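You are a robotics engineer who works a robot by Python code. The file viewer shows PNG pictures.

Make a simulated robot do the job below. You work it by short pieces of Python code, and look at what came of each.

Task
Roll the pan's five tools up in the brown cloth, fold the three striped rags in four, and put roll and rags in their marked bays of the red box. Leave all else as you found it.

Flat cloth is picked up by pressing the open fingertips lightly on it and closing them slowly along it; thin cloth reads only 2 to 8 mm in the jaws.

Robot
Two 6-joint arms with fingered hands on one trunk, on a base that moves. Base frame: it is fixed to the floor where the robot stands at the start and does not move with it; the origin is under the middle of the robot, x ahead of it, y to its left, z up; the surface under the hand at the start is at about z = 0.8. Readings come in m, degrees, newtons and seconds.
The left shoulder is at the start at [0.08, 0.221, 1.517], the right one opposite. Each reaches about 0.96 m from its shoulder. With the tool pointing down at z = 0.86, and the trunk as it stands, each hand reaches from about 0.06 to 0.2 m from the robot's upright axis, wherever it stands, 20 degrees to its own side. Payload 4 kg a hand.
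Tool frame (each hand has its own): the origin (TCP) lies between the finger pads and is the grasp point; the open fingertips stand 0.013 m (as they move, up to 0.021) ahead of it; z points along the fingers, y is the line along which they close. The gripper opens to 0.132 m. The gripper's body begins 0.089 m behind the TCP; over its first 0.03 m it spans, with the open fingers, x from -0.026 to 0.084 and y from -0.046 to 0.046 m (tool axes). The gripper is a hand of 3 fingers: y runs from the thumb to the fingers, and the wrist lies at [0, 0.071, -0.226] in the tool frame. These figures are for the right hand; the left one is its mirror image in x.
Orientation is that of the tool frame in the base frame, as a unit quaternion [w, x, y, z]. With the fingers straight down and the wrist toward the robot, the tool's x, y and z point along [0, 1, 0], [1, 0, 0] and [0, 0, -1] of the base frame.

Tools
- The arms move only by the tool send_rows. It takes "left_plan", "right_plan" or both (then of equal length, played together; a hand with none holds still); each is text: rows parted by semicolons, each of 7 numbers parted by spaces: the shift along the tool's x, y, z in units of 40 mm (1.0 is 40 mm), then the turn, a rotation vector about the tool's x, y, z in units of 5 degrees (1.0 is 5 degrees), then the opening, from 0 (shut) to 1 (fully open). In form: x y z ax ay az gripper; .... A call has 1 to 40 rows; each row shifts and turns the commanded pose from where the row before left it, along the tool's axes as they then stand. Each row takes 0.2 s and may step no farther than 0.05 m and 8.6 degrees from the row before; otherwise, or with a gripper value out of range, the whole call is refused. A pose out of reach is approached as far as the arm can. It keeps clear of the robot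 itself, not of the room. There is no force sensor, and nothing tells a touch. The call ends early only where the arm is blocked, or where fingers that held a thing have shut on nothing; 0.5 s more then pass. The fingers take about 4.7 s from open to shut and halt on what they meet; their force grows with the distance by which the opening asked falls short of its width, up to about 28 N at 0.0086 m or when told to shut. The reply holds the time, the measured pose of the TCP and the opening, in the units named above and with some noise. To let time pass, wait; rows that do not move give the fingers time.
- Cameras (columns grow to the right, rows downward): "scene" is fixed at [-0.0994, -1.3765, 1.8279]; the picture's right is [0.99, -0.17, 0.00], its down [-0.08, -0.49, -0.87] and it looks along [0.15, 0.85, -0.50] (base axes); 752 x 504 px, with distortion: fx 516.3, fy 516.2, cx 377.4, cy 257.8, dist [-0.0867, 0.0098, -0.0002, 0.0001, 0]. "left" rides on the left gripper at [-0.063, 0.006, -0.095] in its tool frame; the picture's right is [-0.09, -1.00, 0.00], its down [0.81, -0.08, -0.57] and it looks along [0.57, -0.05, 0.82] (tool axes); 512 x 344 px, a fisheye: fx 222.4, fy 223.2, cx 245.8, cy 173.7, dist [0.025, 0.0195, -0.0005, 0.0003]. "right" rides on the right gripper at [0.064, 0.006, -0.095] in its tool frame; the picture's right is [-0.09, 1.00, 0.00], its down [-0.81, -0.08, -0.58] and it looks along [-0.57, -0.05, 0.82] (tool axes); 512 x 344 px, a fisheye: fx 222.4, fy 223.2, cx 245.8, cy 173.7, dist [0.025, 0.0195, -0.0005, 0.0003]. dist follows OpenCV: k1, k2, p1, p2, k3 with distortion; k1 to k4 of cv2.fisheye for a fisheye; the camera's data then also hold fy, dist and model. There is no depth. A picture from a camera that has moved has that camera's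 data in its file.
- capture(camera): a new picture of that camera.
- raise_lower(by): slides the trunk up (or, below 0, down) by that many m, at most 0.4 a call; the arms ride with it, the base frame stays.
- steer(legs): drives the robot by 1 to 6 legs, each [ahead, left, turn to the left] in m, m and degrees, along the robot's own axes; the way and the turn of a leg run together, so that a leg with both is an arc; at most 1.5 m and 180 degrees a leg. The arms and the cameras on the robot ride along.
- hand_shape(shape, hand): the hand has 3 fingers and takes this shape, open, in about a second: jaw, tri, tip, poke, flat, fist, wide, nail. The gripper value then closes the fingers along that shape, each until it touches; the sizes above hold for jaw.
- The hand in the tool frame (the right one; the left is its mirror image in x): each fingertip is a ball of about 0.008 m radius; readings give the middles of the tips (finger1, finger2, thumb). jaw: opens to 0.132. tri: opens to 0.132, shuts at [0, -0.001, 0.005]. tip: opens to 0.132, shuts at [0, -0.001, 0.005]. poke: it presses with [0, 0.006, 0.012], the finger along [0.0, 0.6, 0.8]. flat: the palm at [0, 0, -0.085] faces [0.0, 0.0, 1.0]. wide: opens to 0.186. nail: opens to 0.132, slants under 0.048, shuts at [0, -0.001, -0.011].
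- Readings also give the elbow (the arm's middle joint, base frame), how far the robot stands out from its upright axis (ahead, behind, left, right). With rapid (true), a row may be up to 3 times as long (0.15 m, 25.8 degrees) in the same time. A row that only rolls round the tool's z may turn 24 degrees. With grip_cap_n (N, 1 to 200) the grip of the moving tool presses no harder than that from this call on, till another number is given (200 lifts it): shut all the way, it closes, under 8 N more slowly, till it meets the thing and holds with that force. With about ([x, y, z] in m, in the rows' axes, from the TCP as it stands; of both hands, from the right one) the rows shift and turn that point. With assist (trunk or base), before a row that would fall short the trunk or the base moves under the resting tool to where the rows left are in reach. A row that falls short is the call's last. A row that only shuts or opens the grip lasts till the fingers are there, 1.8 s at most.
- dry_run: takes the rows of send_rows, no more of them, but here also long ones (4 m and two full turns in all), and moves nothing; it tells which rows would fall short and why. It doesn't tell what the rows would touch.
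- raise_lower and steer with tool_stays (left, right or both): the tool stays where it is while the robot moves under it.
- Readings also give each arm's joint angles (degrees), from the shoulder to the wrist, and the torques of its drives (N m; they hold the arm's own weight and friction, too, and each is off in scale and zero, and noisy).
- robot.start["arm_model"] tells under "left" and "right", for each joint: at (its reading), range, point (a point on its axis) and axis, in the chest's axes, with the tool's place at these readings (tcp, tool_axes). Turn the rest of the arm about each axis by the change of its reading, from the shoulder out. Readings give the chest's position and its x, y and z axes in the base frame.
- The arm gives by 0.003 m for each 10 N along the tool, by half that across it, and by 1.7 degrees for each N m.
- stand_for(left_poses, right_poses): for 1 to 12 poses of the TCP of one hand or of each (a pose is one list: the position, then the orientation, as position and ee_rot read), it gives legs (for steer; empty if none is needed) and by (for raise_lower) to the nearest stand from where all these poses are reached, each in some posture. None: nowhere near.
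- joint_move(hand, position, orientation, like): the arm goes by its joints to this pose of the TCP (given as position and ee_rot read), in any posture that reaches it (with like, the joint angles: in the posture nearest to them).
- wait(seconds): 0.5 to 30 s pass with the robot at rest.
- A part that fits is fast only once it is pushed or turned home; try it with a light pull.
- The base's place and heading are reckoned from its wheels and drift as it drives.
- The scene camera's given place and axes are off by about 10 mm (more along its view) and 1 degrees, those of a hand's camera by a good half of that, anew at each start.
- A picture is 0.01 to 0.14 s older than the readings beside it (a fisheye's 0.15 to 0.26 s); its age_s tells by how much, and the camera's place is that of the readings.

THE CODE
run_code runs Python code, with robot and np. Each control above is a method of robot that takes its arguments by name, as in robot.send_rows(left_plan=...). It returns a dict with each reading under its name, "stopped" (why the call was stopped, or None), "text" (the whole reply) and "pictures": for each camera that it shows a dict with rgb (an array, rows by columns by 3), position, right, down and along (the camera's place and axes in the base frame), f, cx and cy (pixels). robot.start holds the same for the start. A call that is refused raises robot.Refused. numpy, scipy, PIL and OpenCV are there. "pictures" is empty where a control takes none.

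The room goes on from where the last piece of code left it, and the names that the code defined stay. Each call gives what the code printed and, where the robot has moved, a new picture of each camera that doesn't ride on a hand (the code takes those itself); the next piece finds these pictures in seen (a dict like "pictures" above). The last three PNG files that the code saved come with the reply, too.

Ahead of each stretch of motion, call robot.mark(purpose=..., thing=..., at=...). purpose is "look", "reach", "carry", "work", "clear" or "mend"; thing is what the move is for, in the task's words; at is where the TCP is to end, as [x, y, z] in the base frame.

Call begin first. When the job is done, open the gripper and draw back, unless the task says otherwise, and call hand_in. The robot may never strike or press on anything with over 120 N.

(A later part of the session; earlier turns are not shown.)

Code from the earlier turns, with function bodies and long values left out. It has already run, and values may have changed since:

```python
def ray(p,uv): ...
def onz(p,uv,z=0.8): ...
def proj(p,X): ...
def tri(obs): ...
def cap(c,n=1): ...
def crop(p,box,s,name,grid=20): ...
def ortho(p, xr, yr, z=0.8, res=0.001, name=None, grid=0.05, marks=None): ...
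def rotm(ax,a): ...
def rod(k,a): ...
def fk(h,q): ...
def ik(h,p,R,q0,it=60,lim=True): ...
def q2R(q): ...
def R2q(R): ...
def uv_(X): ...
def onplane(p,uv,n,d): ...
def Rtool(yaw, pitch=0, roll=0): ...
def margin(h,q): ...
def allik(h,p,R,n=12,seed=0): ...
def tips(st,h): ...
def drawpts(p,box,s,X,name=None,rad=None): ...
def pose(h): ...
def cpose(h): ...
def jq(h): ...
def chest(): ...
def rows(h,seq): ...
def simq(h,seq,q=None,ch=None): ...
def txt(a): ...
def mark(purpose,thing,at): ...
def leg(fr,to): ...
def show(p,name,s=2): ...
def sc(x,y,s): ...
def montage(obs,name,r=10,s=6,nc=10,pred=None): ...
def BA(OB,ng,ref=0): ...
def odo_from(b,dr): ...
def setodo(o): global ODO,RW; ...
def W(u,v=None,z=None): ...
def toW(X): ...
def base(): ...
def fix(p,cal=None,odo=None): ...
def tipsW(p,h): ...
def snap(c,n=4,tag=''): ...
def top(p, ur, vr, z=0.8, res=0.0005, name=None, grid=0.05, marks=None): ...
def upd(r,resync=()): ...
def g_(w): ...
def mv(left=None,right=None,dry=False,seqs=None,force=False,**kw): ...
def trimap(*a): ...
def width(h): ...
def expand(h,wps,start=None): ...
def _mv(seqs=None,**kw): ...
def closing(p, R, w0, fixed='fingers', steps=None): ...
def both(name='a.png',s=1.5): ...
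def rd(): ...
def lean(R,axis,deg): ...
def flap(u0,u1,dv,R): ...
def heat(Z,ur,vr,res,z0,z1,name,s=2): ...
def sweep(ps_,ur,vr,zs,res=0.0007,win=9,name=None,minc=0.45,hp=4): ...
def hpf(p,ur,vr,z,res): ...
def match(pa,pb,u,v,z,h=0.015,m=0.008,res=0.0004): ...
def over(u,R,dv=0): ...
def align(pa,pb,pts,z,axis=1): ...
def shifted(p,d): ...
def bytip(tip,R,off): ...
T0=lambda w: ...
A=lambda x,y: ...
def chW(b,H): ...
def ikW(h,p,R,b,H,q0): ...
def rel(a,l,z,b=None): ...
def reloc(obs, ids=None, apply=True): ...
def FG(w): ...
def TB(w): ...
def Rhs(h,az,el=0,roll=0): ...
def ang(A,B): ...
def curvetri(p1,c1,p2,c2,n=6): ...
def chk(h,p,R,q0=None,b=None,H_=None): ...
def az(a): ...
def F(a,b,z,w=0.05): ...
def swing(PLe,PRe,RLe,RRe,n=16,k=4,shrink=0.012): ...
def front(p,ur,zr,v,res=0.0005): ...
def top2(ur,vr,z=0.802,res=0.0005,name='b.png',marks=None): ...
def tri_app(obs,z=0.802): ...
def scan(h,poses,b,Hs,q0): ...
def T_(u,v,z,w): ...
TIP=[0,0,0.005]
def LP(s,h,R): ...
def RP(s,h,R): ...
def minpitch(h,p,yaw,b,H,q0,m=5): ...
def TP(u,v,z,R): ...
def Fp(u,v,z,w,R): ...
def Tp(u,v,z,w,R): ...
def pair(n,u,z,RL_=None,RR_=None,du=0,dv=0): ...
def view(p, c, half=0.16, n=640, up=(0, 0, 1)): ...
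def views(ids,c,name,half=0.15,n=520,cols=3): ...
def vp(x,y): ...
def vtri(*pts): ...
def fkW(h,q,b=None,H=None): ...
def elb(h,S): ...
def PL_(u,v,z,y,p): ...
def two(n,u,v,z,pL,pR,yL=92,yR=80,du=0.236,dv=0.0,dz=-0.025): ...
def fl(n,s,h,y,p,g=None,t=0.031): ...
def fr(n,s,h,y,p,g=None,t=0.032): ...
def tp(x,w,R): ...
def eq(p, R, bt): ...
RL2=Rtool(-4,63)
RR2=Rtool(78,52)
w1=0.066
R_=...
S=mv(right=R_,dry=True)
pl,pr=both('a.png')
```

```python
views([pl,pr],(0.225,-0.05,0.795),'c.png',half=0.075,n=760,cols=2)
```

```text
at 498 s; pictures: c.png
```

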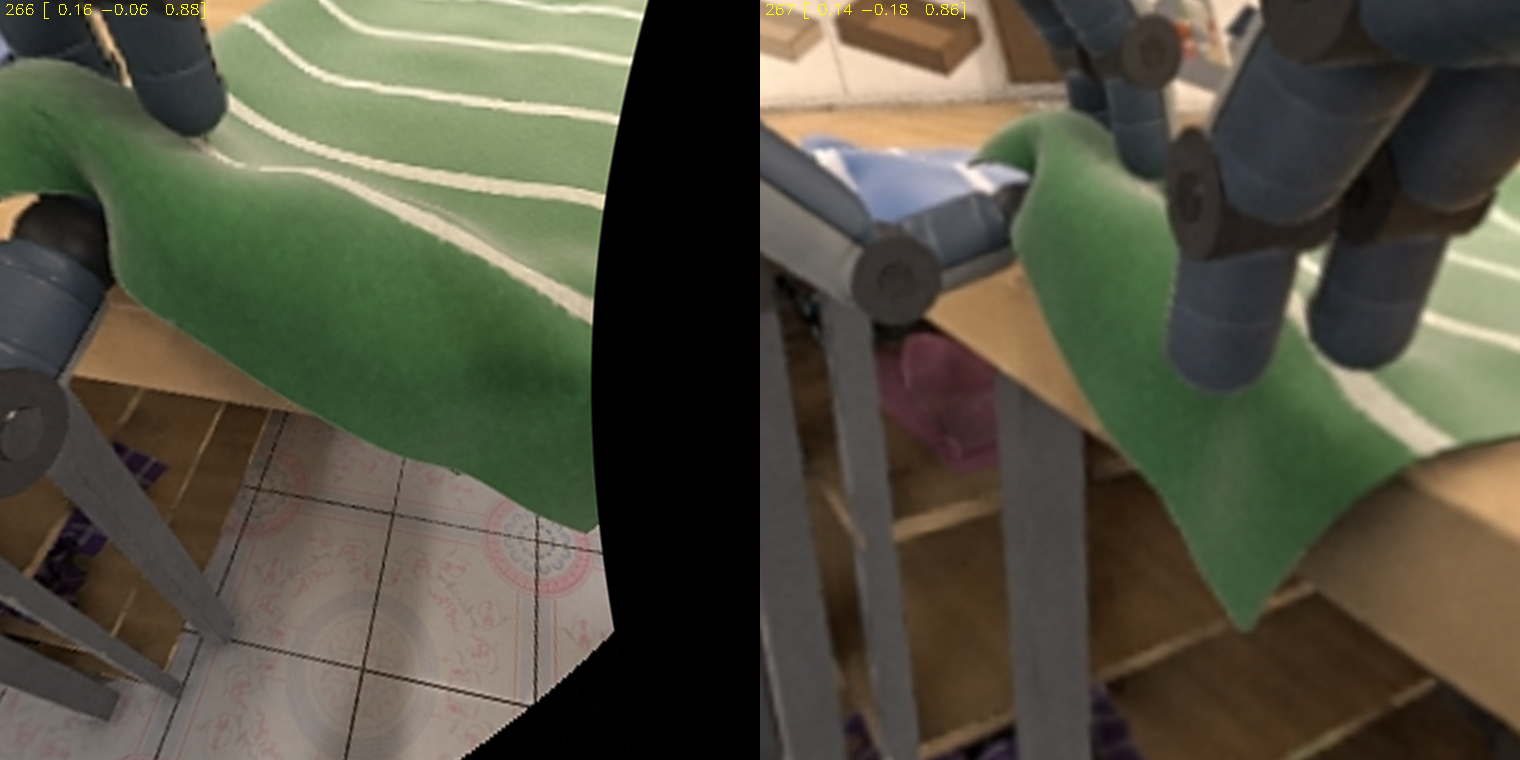

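```python
c1=[vp(*q)[1] for q in [(125,292),(200,343),(300,407),(380,447),(460,471),(520,500),(588,532)]]
c2=[vp(*q)[1] for q in [(1012,238),(1035,295),(1075,380),(1110,435),(1160,492),(1205,570),(1243,631)]]
X=curvetri(pl,c1,pr,c2,7)
crop(pl,(330,0,430,100),9,'b.png',grid=10);
```

```text
[294.6 187.5] [ 0.221 -0.005  0.814] err 0.3 2
[318.2 160.5] [ 0.22  -0.018  0.803] err 0.1 19
[340.5 132.4] [ 0.247 -0.017  0.755] err 0.0 70
[359.8 102.2] [ 0.272 -0.031  0.702] err 0.6 119
[373.7  69.3] [ 0.21  -0.063  0.792] err 0.0 58
[388.5  36.7] [ 0.221 -0.081  0.767] err 0.0 105
[404.    4.4] [ 0.214 -0.097  0.77 ] err 1.0 119
at 498 s; pictures: b.png
```

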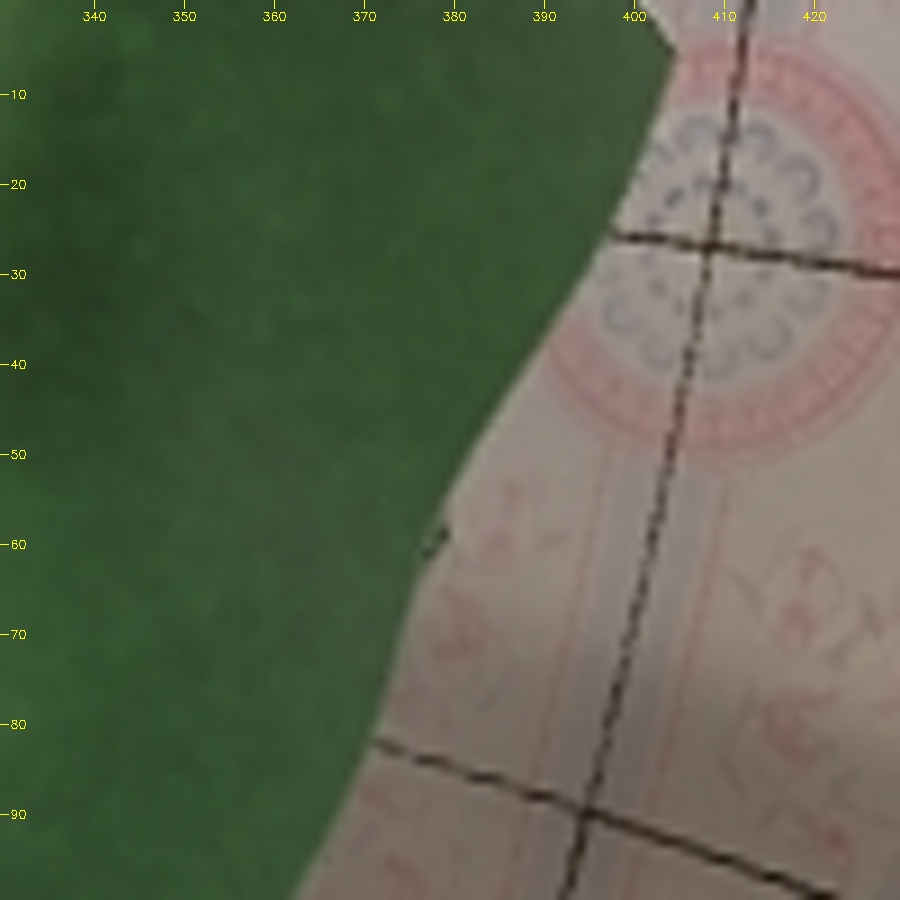

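```python
RR3=Rtool(78,61);w1=0.066
R_=[(4,Tp(0.219,-0.105,0.753,w1,RR3),RR3,None),(3,Tp(0.2225,-0.071,0.756,w1,RR3),RR3,None),(2,Tp(0.2215,-0.070,0.770,w1,RR3),RR3,None),(3,Tp(0.211,-0.072,0.786,0.052,RR3),RR3,g_(0.052)),(2,Tp(0.212,-0.074,0.796,0.042,RR3),RR3,g_(0.042)),(3,Tp(0.2195,-0.076,0.803,0.03,RR3),RR3,g_(0.03))]
S=mv(right=R_,dry=True)
mark('reach','green striped rag',R_[-1][1])
r=mv(right=R_)
pl,pr=both('a.png')
views([pl,pr],(0.225,-0.06,0.80),'c.png',half=0.075,n=760,cols=2)
```

```text
right n 17 step 0.014 rot 2.3 ikerr 0.0001@10 margin [ 66.  49.  67. 148.  64. 130.] dq 3 qend [-38. -14.  80. -14. -49.  38.]
right t 501.6 at [ 0.221 -0.067  0.825] err mm [-0.4  1.  -0.6] deg 0.4 w 0.0289 q [-39. -14.  80. -14. -49.  39.]
at 502 s; pictures: scene, a.png, c.png
```

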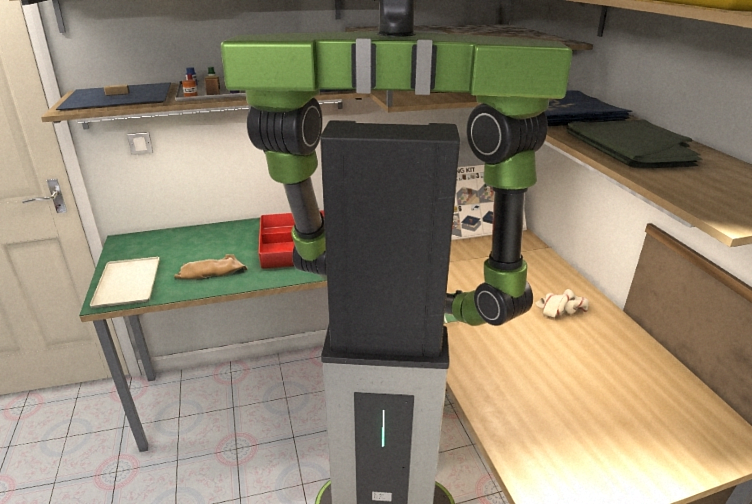

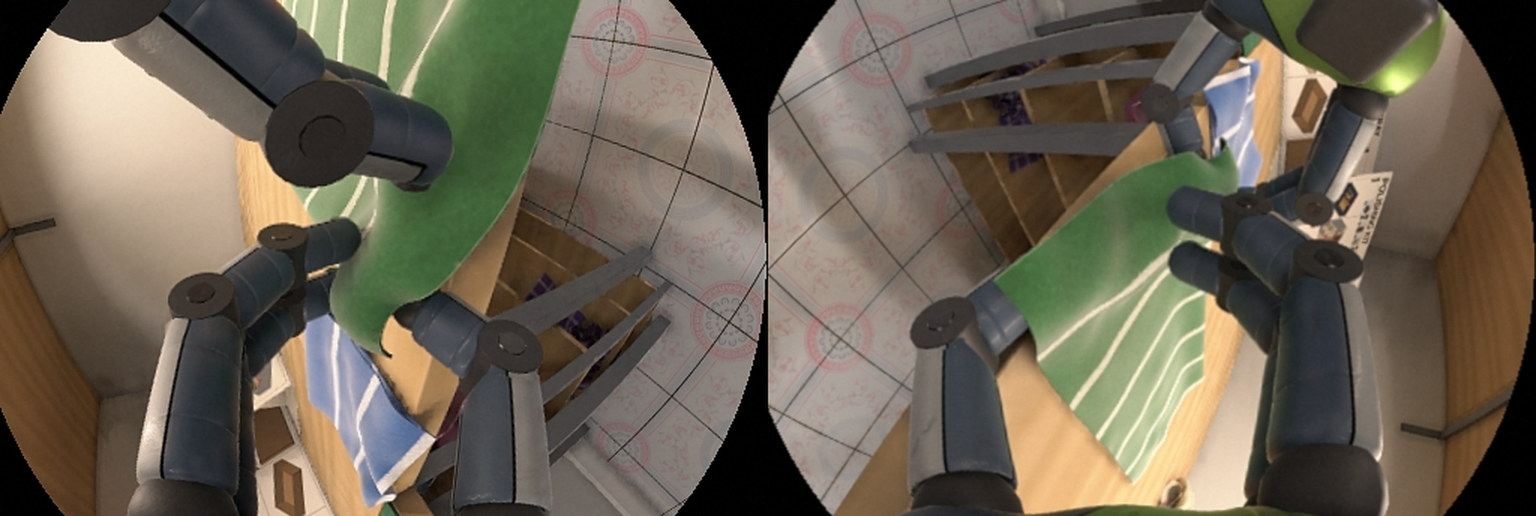

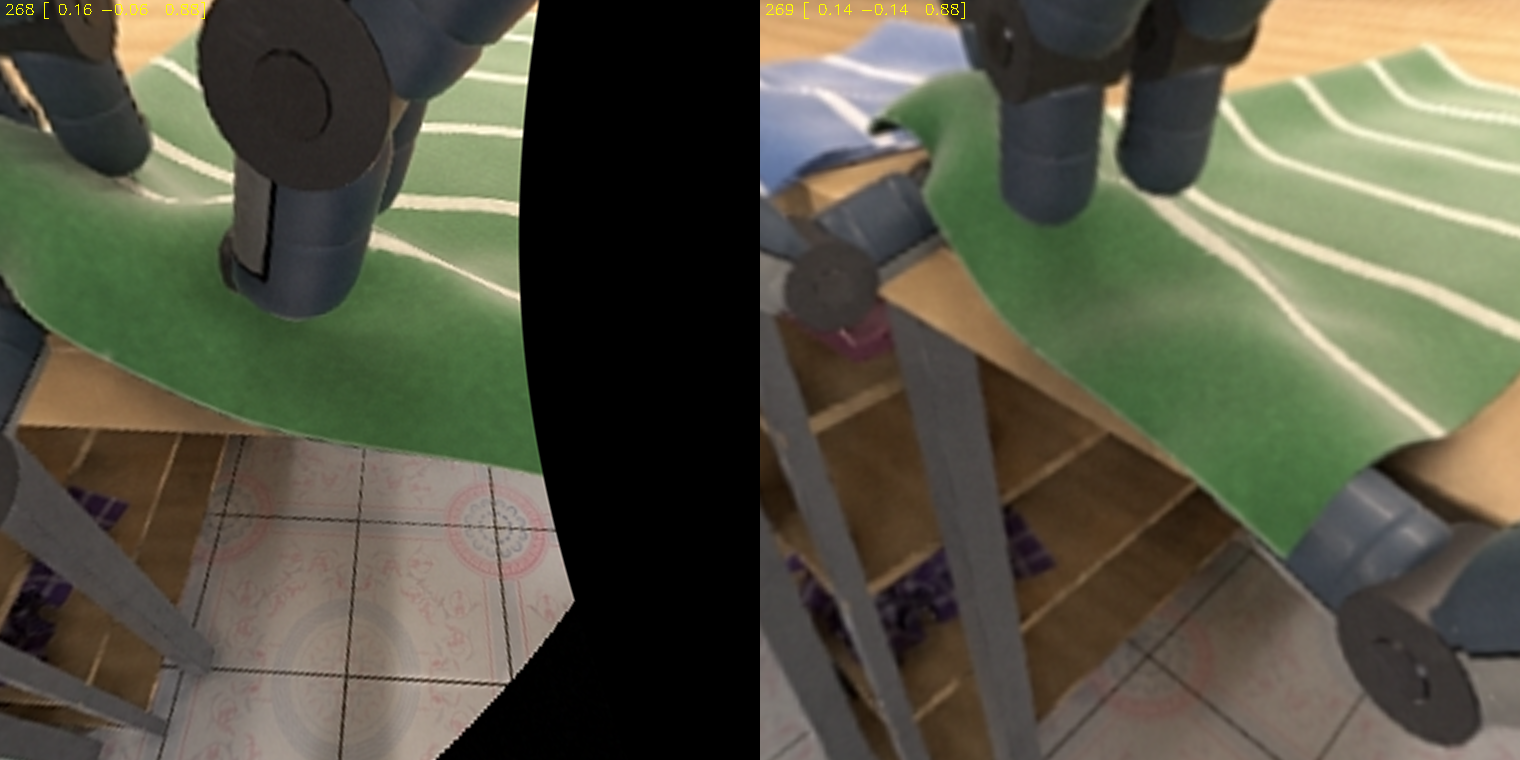

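```python
R_=[(6,Tp(0.2195,-0.079,0.805,0.0,RR3),RR3,0.0),(2,None,None,0.0)]
mark('reach','green striped rag',R_[0][1])
r=mv(right=R_,grip_cap_n=24)
rd()
pl,pr=both('a.png')
views([pl,pr],(0.225,-0.06,0.80),'c.png',half=0.075,n=760,cols=2)
```

```text
right t 503.6 at [ 0.22  -0.077  0.815] err mm [ 0.3  1.5 -0.2] deg 0.4 w 0.0 q [-40. -15.  79. -15. -47.  41.]
left tipsW [[0.2538, -0.0081, 0.8352], [0.2549, 0.0154, 0.8363], [0.2459, 0.0053, 0.8231]] tool [[-0.0122, 0.0082, 0.0031], [0.0114, 0.009, 0.0022], [0.0007, -0.0065, 0.0008]] tq [0.41, 12.02, -0.75, 7.12, 0.47, 0.41, 0.08]
right tipsW [[0.2095, -0.0657, 0.8169], [0.2334, -0.0707, 0.8171], [0.2198, -0.0747, 0.8082]] tool [[0.0125, 0.0062, 0.0063], [-0.0119, 0.0064, 0.0064], [0.0006, -0.0047, 0.0048]] tq [2.54, 3.82, -0.19, 5.03, -0.53, -0.06, 0.06]
at 504 s; pictures: scene, a.png, c.png
```

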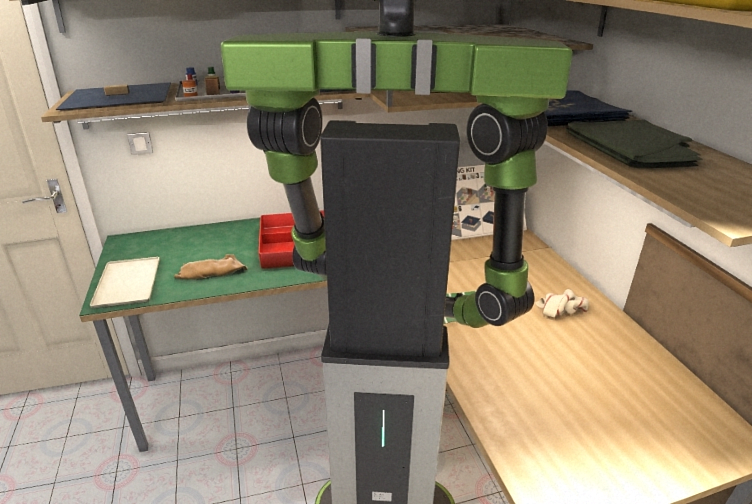

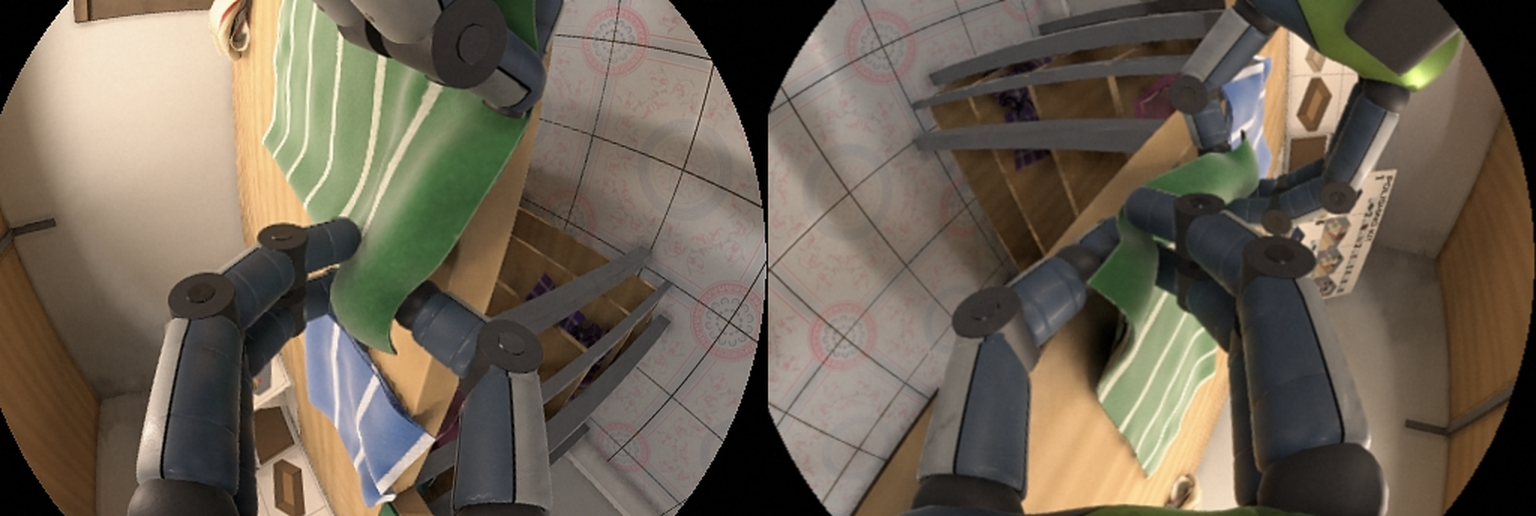

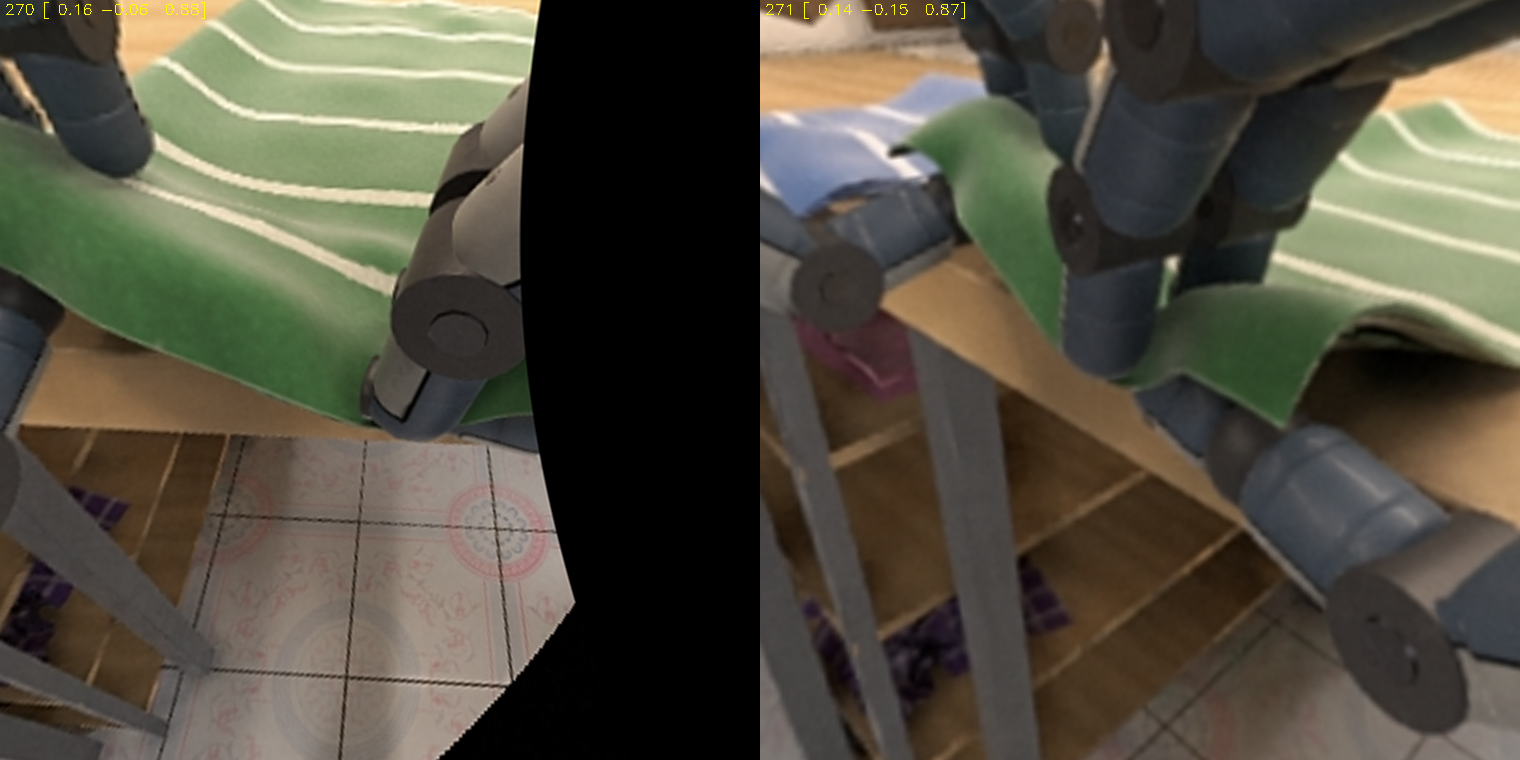

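```python
vL,vR=0.004,-0.075;DD=0.022
RR4=Rtool(78,56)
def pair2(n,u,z,ang,RL_=None,RR_=None,dv=0):
    a=RL2 if RL_ is None else RL_;b=RR4 if RR_ is None else RR_
    c,s=np.cos(np.radians(ang)),np.sin(np.radians(ang))
    return (n,TP(u+DD*c,vL+dv,z+DD*s,a),a,None),(n,TP(u,vR+dv,z,b),b,None)
W2=[pair2(5,0.235,0.905,-45),pair2(5,0.245,1.02,-75),pair2(4,0.197,1.07,-85),pair2(3,0.18,1.06,-90)]
S=mv(left=[w[0] for w in W2],right=[w[1] for w in W2],dry=True)
print([float(np.round(np.linalg.norm(a[0]+a[1]@TIP-b[0]-b[1]@TIP),3)) for a,b in zip(S['left'],S['right'])])
```

```text
left n 17 step 0.025 rot 0.0 ikerr 0.0001@15 margin [ 91.  63.  41. 140.  21. 102.] dq 5 qend [ -6.  -3. 106.  21. -93. -65.]
right n 17 step 0.025 rot 1.0 ikerr 0.0001@14 margin [ 61.  44.  19. 151.  18. 134.] dq 5 qend [-46. -17. 126. -10. -96.  36.]
[0.084, 0.083, 0.082, 0.082, 0.082, 0.082, 0.082, 0.082, 0.082, 0.082, 0.082, 0.082, 0.082, 0.082, 0.082, 0.082, 0.082]
at 504 s; pictures: scene
```

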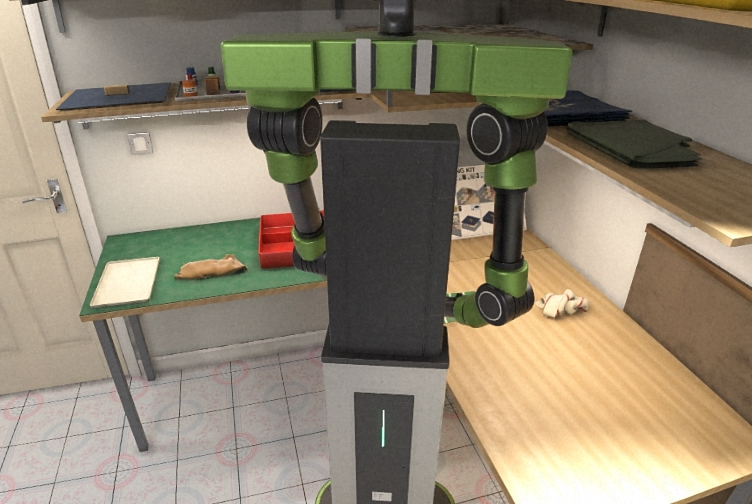

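```python
mark('work','green striped rag',W2[-1][1][1])
r=mv(left=[w[0] for w in W2],right=[w[1] for w in W2])
pl,pr=both('a.png')
views([pl,pr],(0.21,-0.04,0.90),'c.png',half=0.17,n=760,cols=2)
```

```text
left t 507.8 at [0.176 0.005 1.04 ] err mm [ 0.6  0.3 -0.5] deg 0.3 w 0.009 q [ -7.  -3. 106.  21. -93. -64.]
right t 507.8 at [ 0.178 -0.078  1.062] err mm [-0.8  1.5 -0.8] deg 0.3 w 0.0 q [-46. -18. 126. -10. -96.  36.]
at 508 s; pictures: scene, a.png, c.png
```

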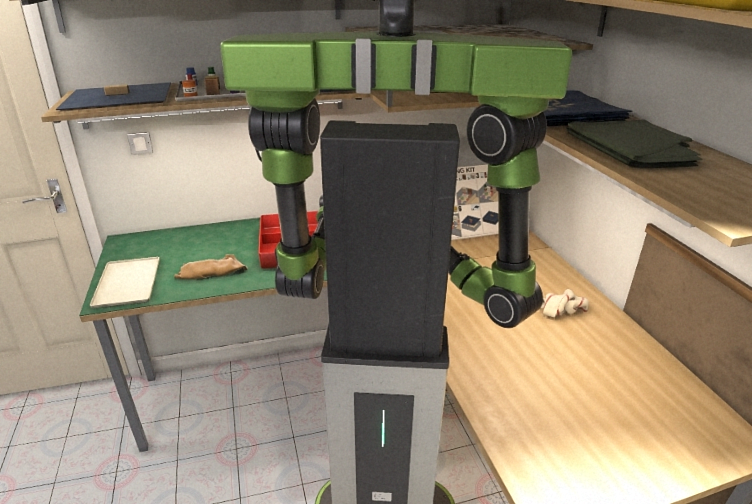

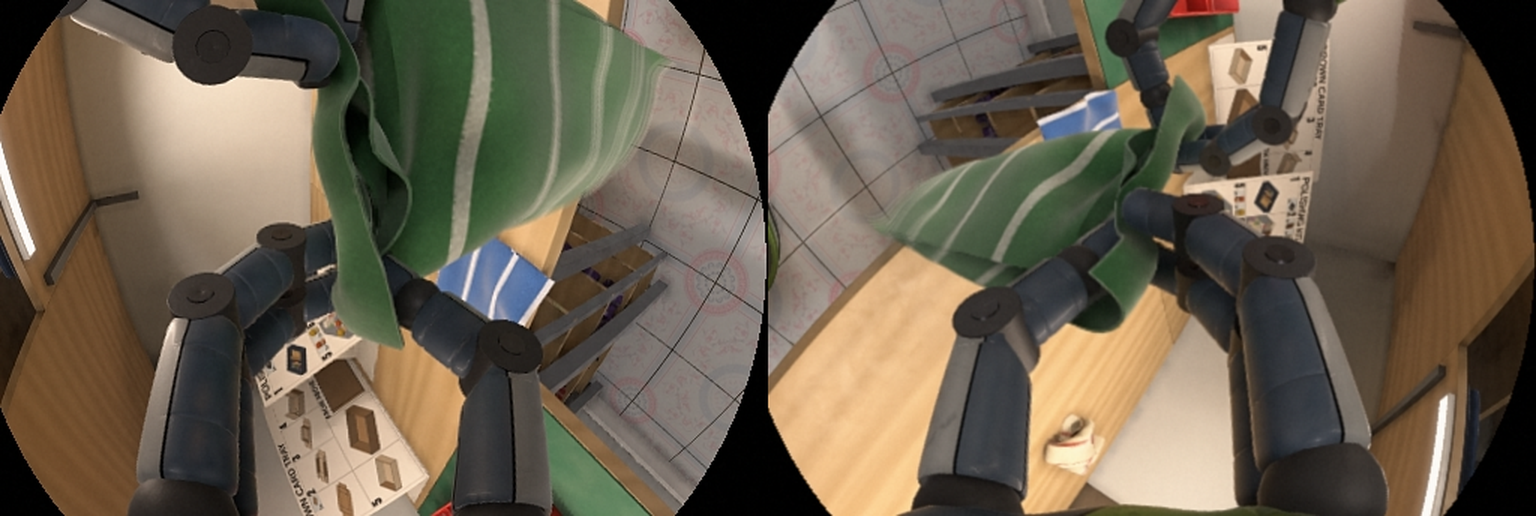

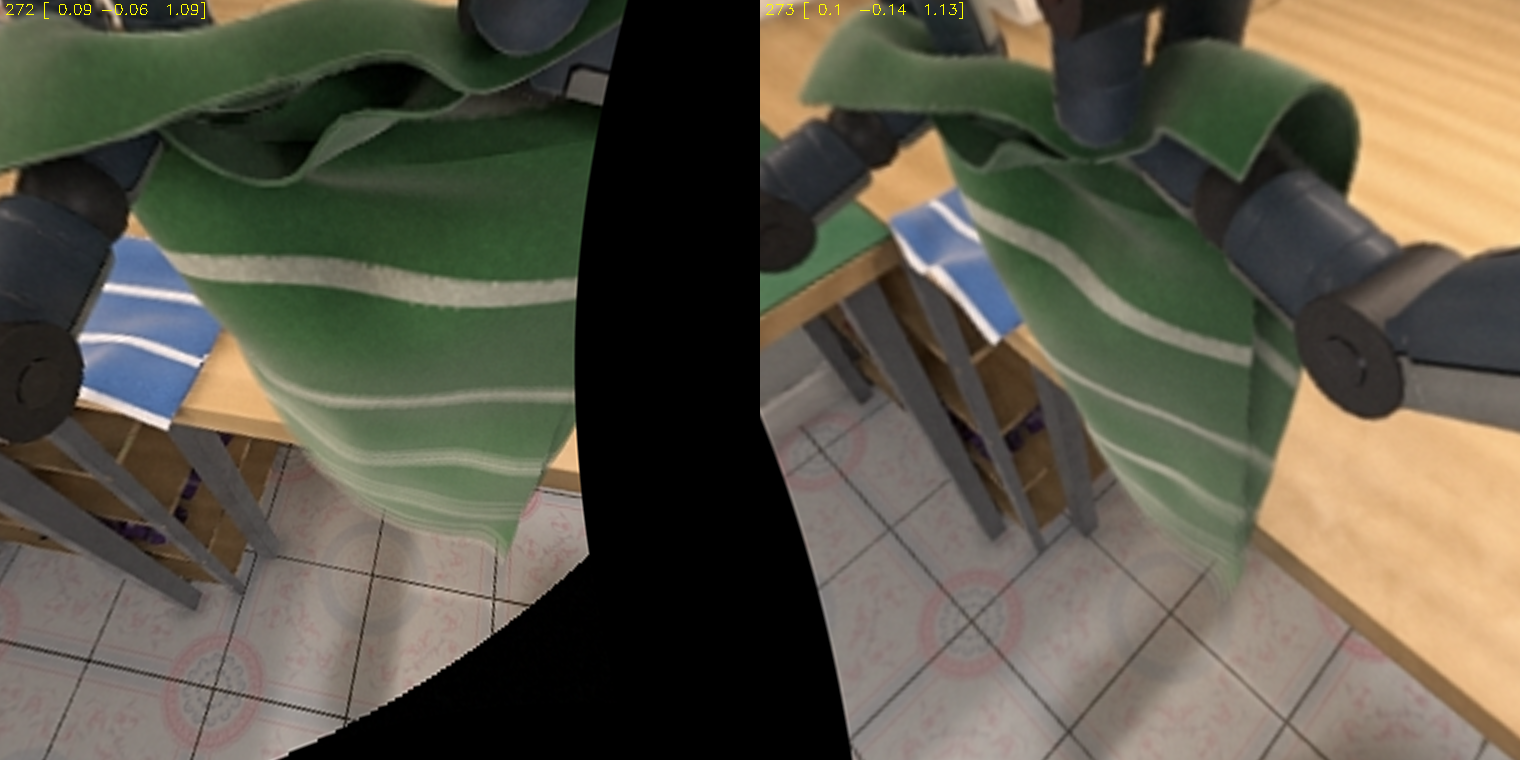

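```python
pl,pr=both('a.png')
views([pl,pr],(0.20,-0.04,0.86),'c.png',half=0.13,n=760,cols=2)
```

```text
at 509 s; pictures: a.png, c.png
```

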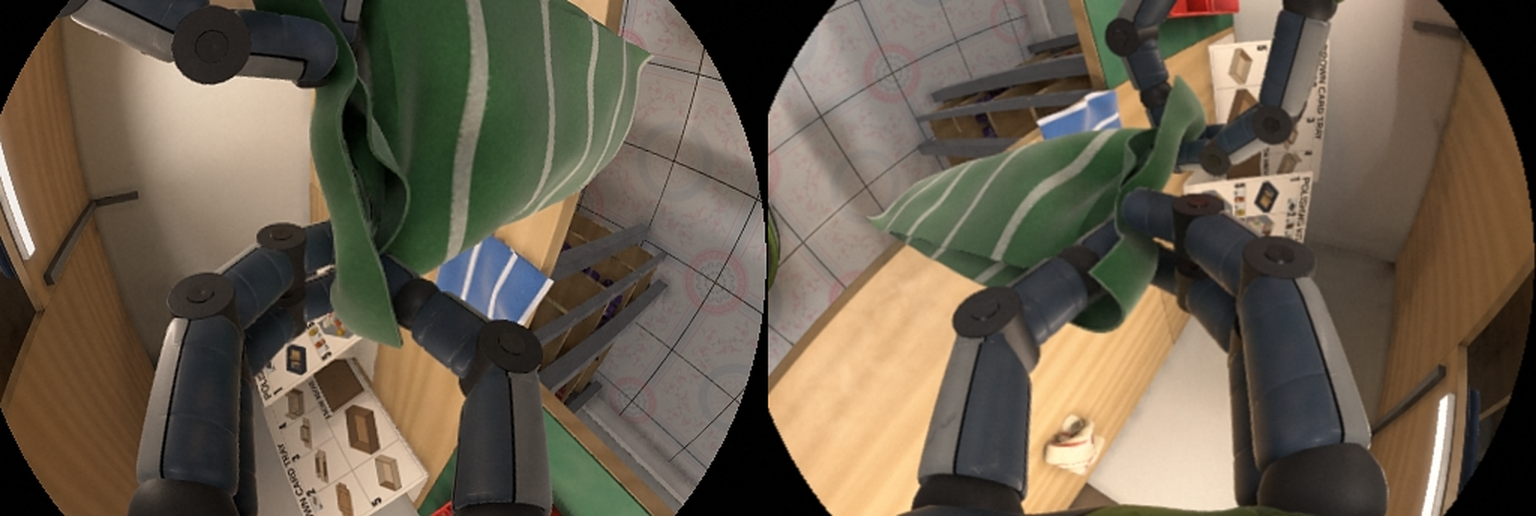

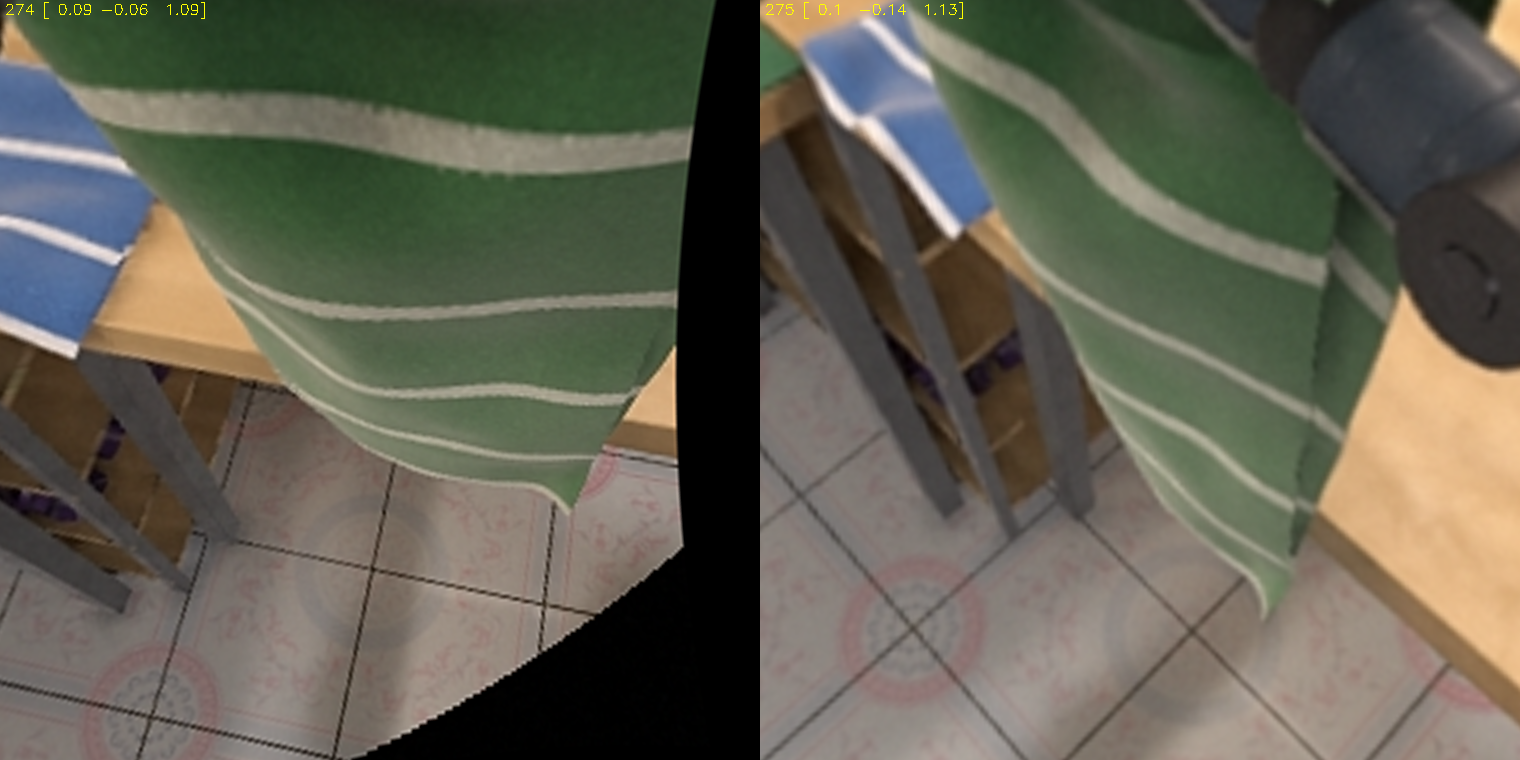

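```python
print(vtri((570,513),(1266,618)),vtri((597,457),(1288,568)),vtri((628,398),(1293,502)))
W2=[pair2(4,0.20,1.00,-90),pair2(4,0.25,0.945,-90),pair2(4,0.31,0.93,-95),pair2(3,0.345,0.932,-100)]
S=mv(left=[w[0] for w in W2],right=[w[1] for w in W2],dry=True)
```

```text
(array([ 0.187, -0.12 ,  0.799]), [[0.5, -0.0], [0.3, 0.2]]) (array([ 0.191, -0.118,  0.849]), [[0.6, -0.1], [0.4, 0.2]]) (array([ 0.186, -0.112,  0.904]), [[-0.6, 0.1], [-0.4, -0.3]])
left n 15 step 0.020 rot 0.0 ikerr 0.0000@6 margin [ 82.  63.  43. 143.  23. 106.] dq 4 qend [-25.  14.  63.  19. -63. -56.]
right n 15 step 0.020 rot 0.0 ikerr 0.0000@6 margin [ 62.  44.  22. 154.  21. 136.] dq 4 qend [ -8. -21. 107.  -0. -70.  -0.]
at 509 s; pictures: scene
```

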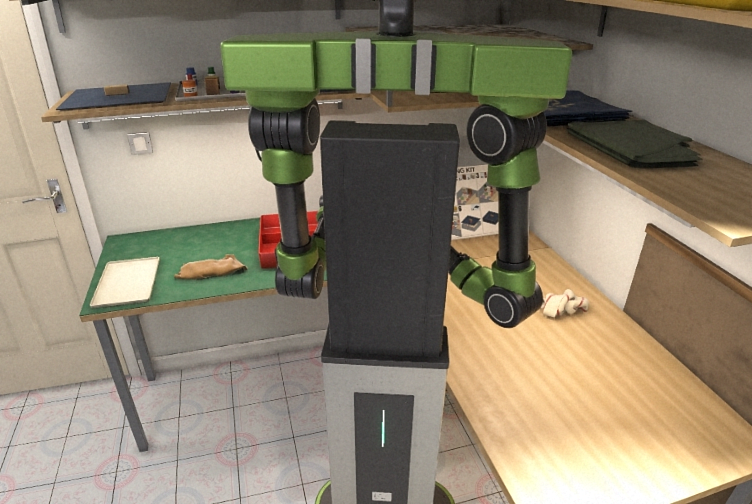

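```python
W2=[pair2(2,0.165,1.05,-90),pair2(3,0.185,1.00,-90),pair2(5,0.25,0.945,-90),pair2(4,0.31,0.93,-95),pair2(3,0.342,0.932,-100)]
mark('work','green striped rag',W2[-1][1][1])
r=mv(left=[w[0] for w in W2],right=[w[1] for w in W2])
pl,pr=both('a.png')
top2((0.12,0.45),(-0.2,0.12),0.803)
```

```text
left t 513.3 at [0.335 0.004 0.912] err mm [ 0.8 -0.2 -0.9] deg 0.3 w 0.009 q [-25.  14.  64.  19. -64. -55.]
right t 513.3 at [ 0.341 -0.078  0.935] err mm [-0.6  1.  -0.2] deg 0.3 w 0.0 q [ -8. -22. 108.  -0. -70.   1.]
at 514 s; pictures: scene, a.png, b.png
```

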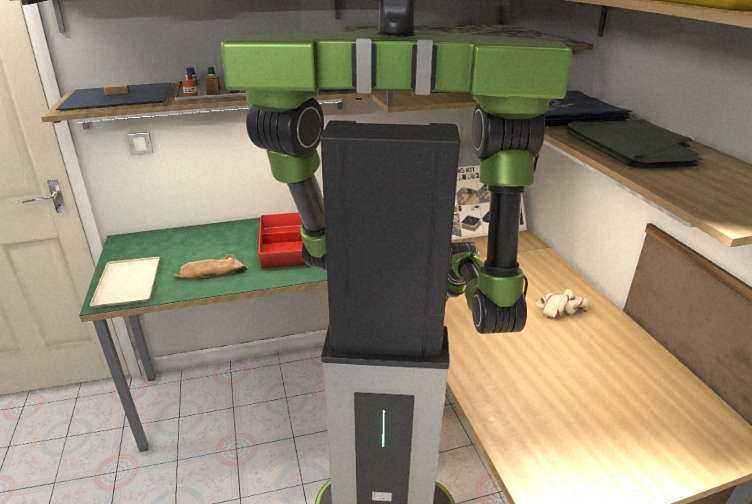

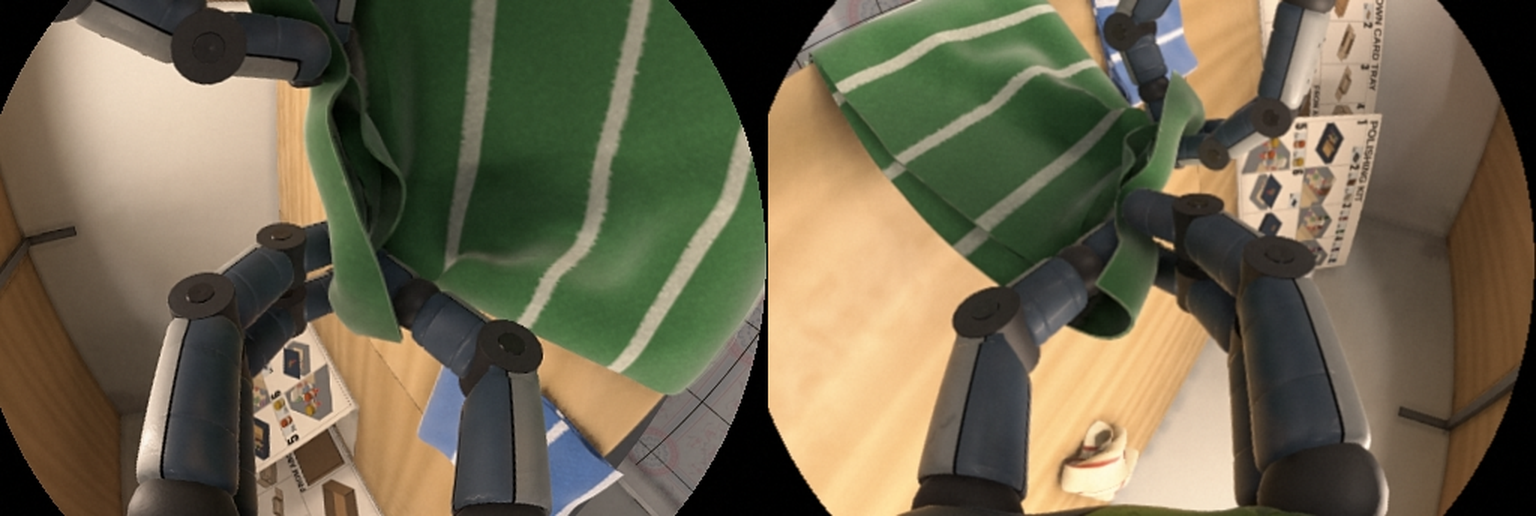

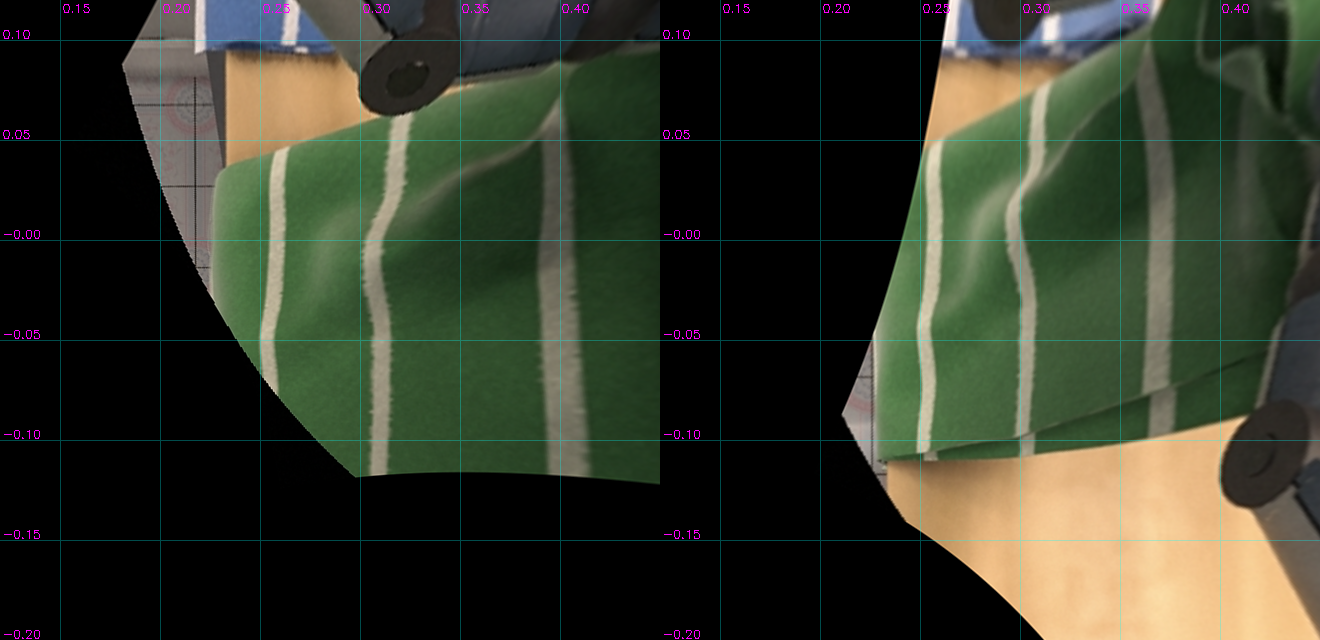

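```python
W2=[pair2(6,0.378,0.930,-105)]
mark('work','green striped rag',W2[-1][1][1])
r=mv(left=[w[0] for w in W2],right=[w[1] for w in W2])
pl,pr=both('a.png')
top2((0.12,0.45),(-0.2,0.12),0.803)
```

```text
left t 515.3 at [0.369 0.004 0.91 ] err mm [ 0.7  0.1 -0.9] deg 0.3 w 0.0086 q [-28.  18.  57.  19. -60. -53.]
right t 515.3 at [ 0.377 -0.077  0.932] err mm [-0.5  1.6 -0.6] deg 0.3 w 0.0 q [ -0. -20. 106.   2. -71.  -8.]
at 516 s; pictures: scene, a.png, b.png
```

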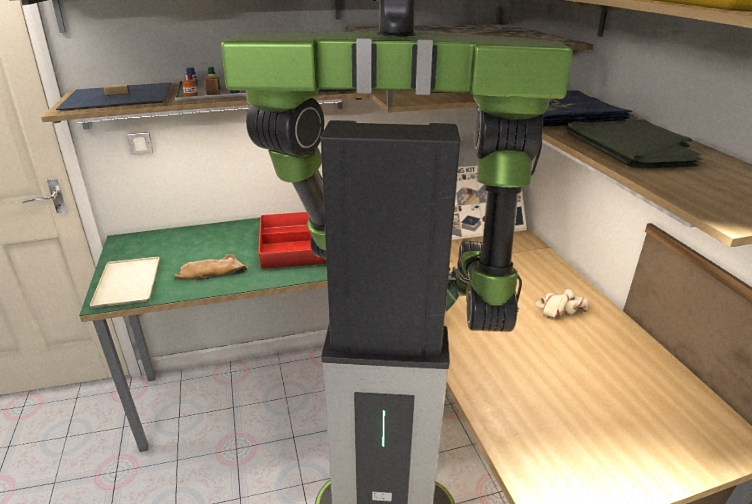

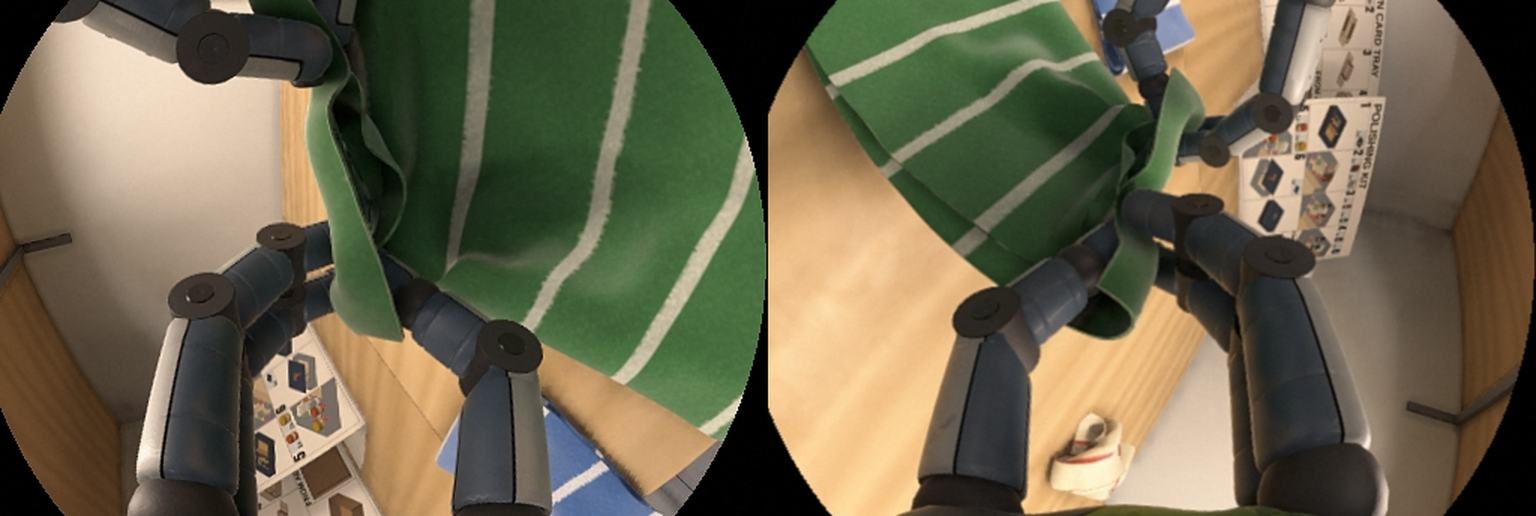

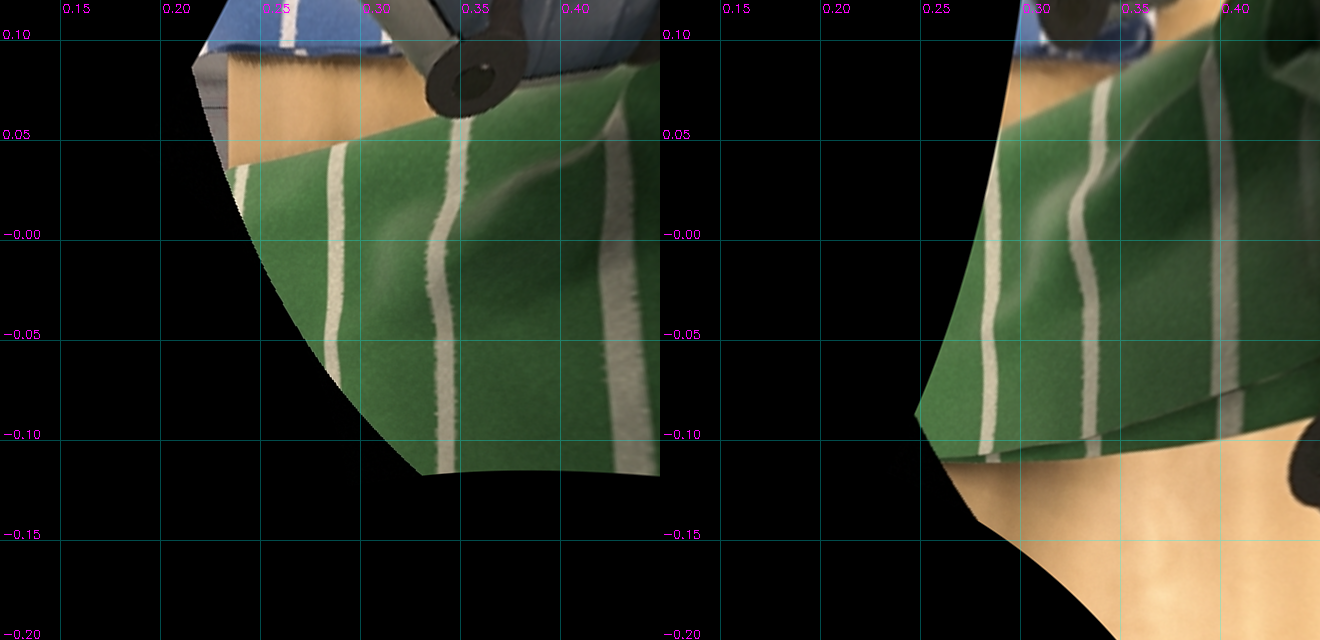

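```python
W2=[pair2(4,0.399,0.928,-108),pair2(1,0.399,0.928,-108),pair2(5,0.345,0.913,-50,Rtool(-4,58),Rtool(79,54)),pair2(6,0.272,0.853,-20,Rtool(-3,51),Rtool(80,50))]
mark('work','green striped rag',W2[-1][1][1])
r=mv(left=[w[0] for w in W2],right=[w[1] for w in W2])
pl,pr=both('a.png')
top2((0.12,0.45),(-0.2,0.12),0.803)
```

```text
left t 519.4 at [0.289 0.004 0.848] err mm [ 0.1  0.  -1. ] deg 0.2 w 0.0082 q [-25.  14.  57.   9. -64. -52.]
right t 519.4 at [ 0.271 -0.078  0.856] err mm [ 0.1  0.7 -0.1] deg 0.3 w 0.0 q [-23. -17.  93.  -3. -67.  14.]
at 519 s; pictures: scene, a.png, b.png
```

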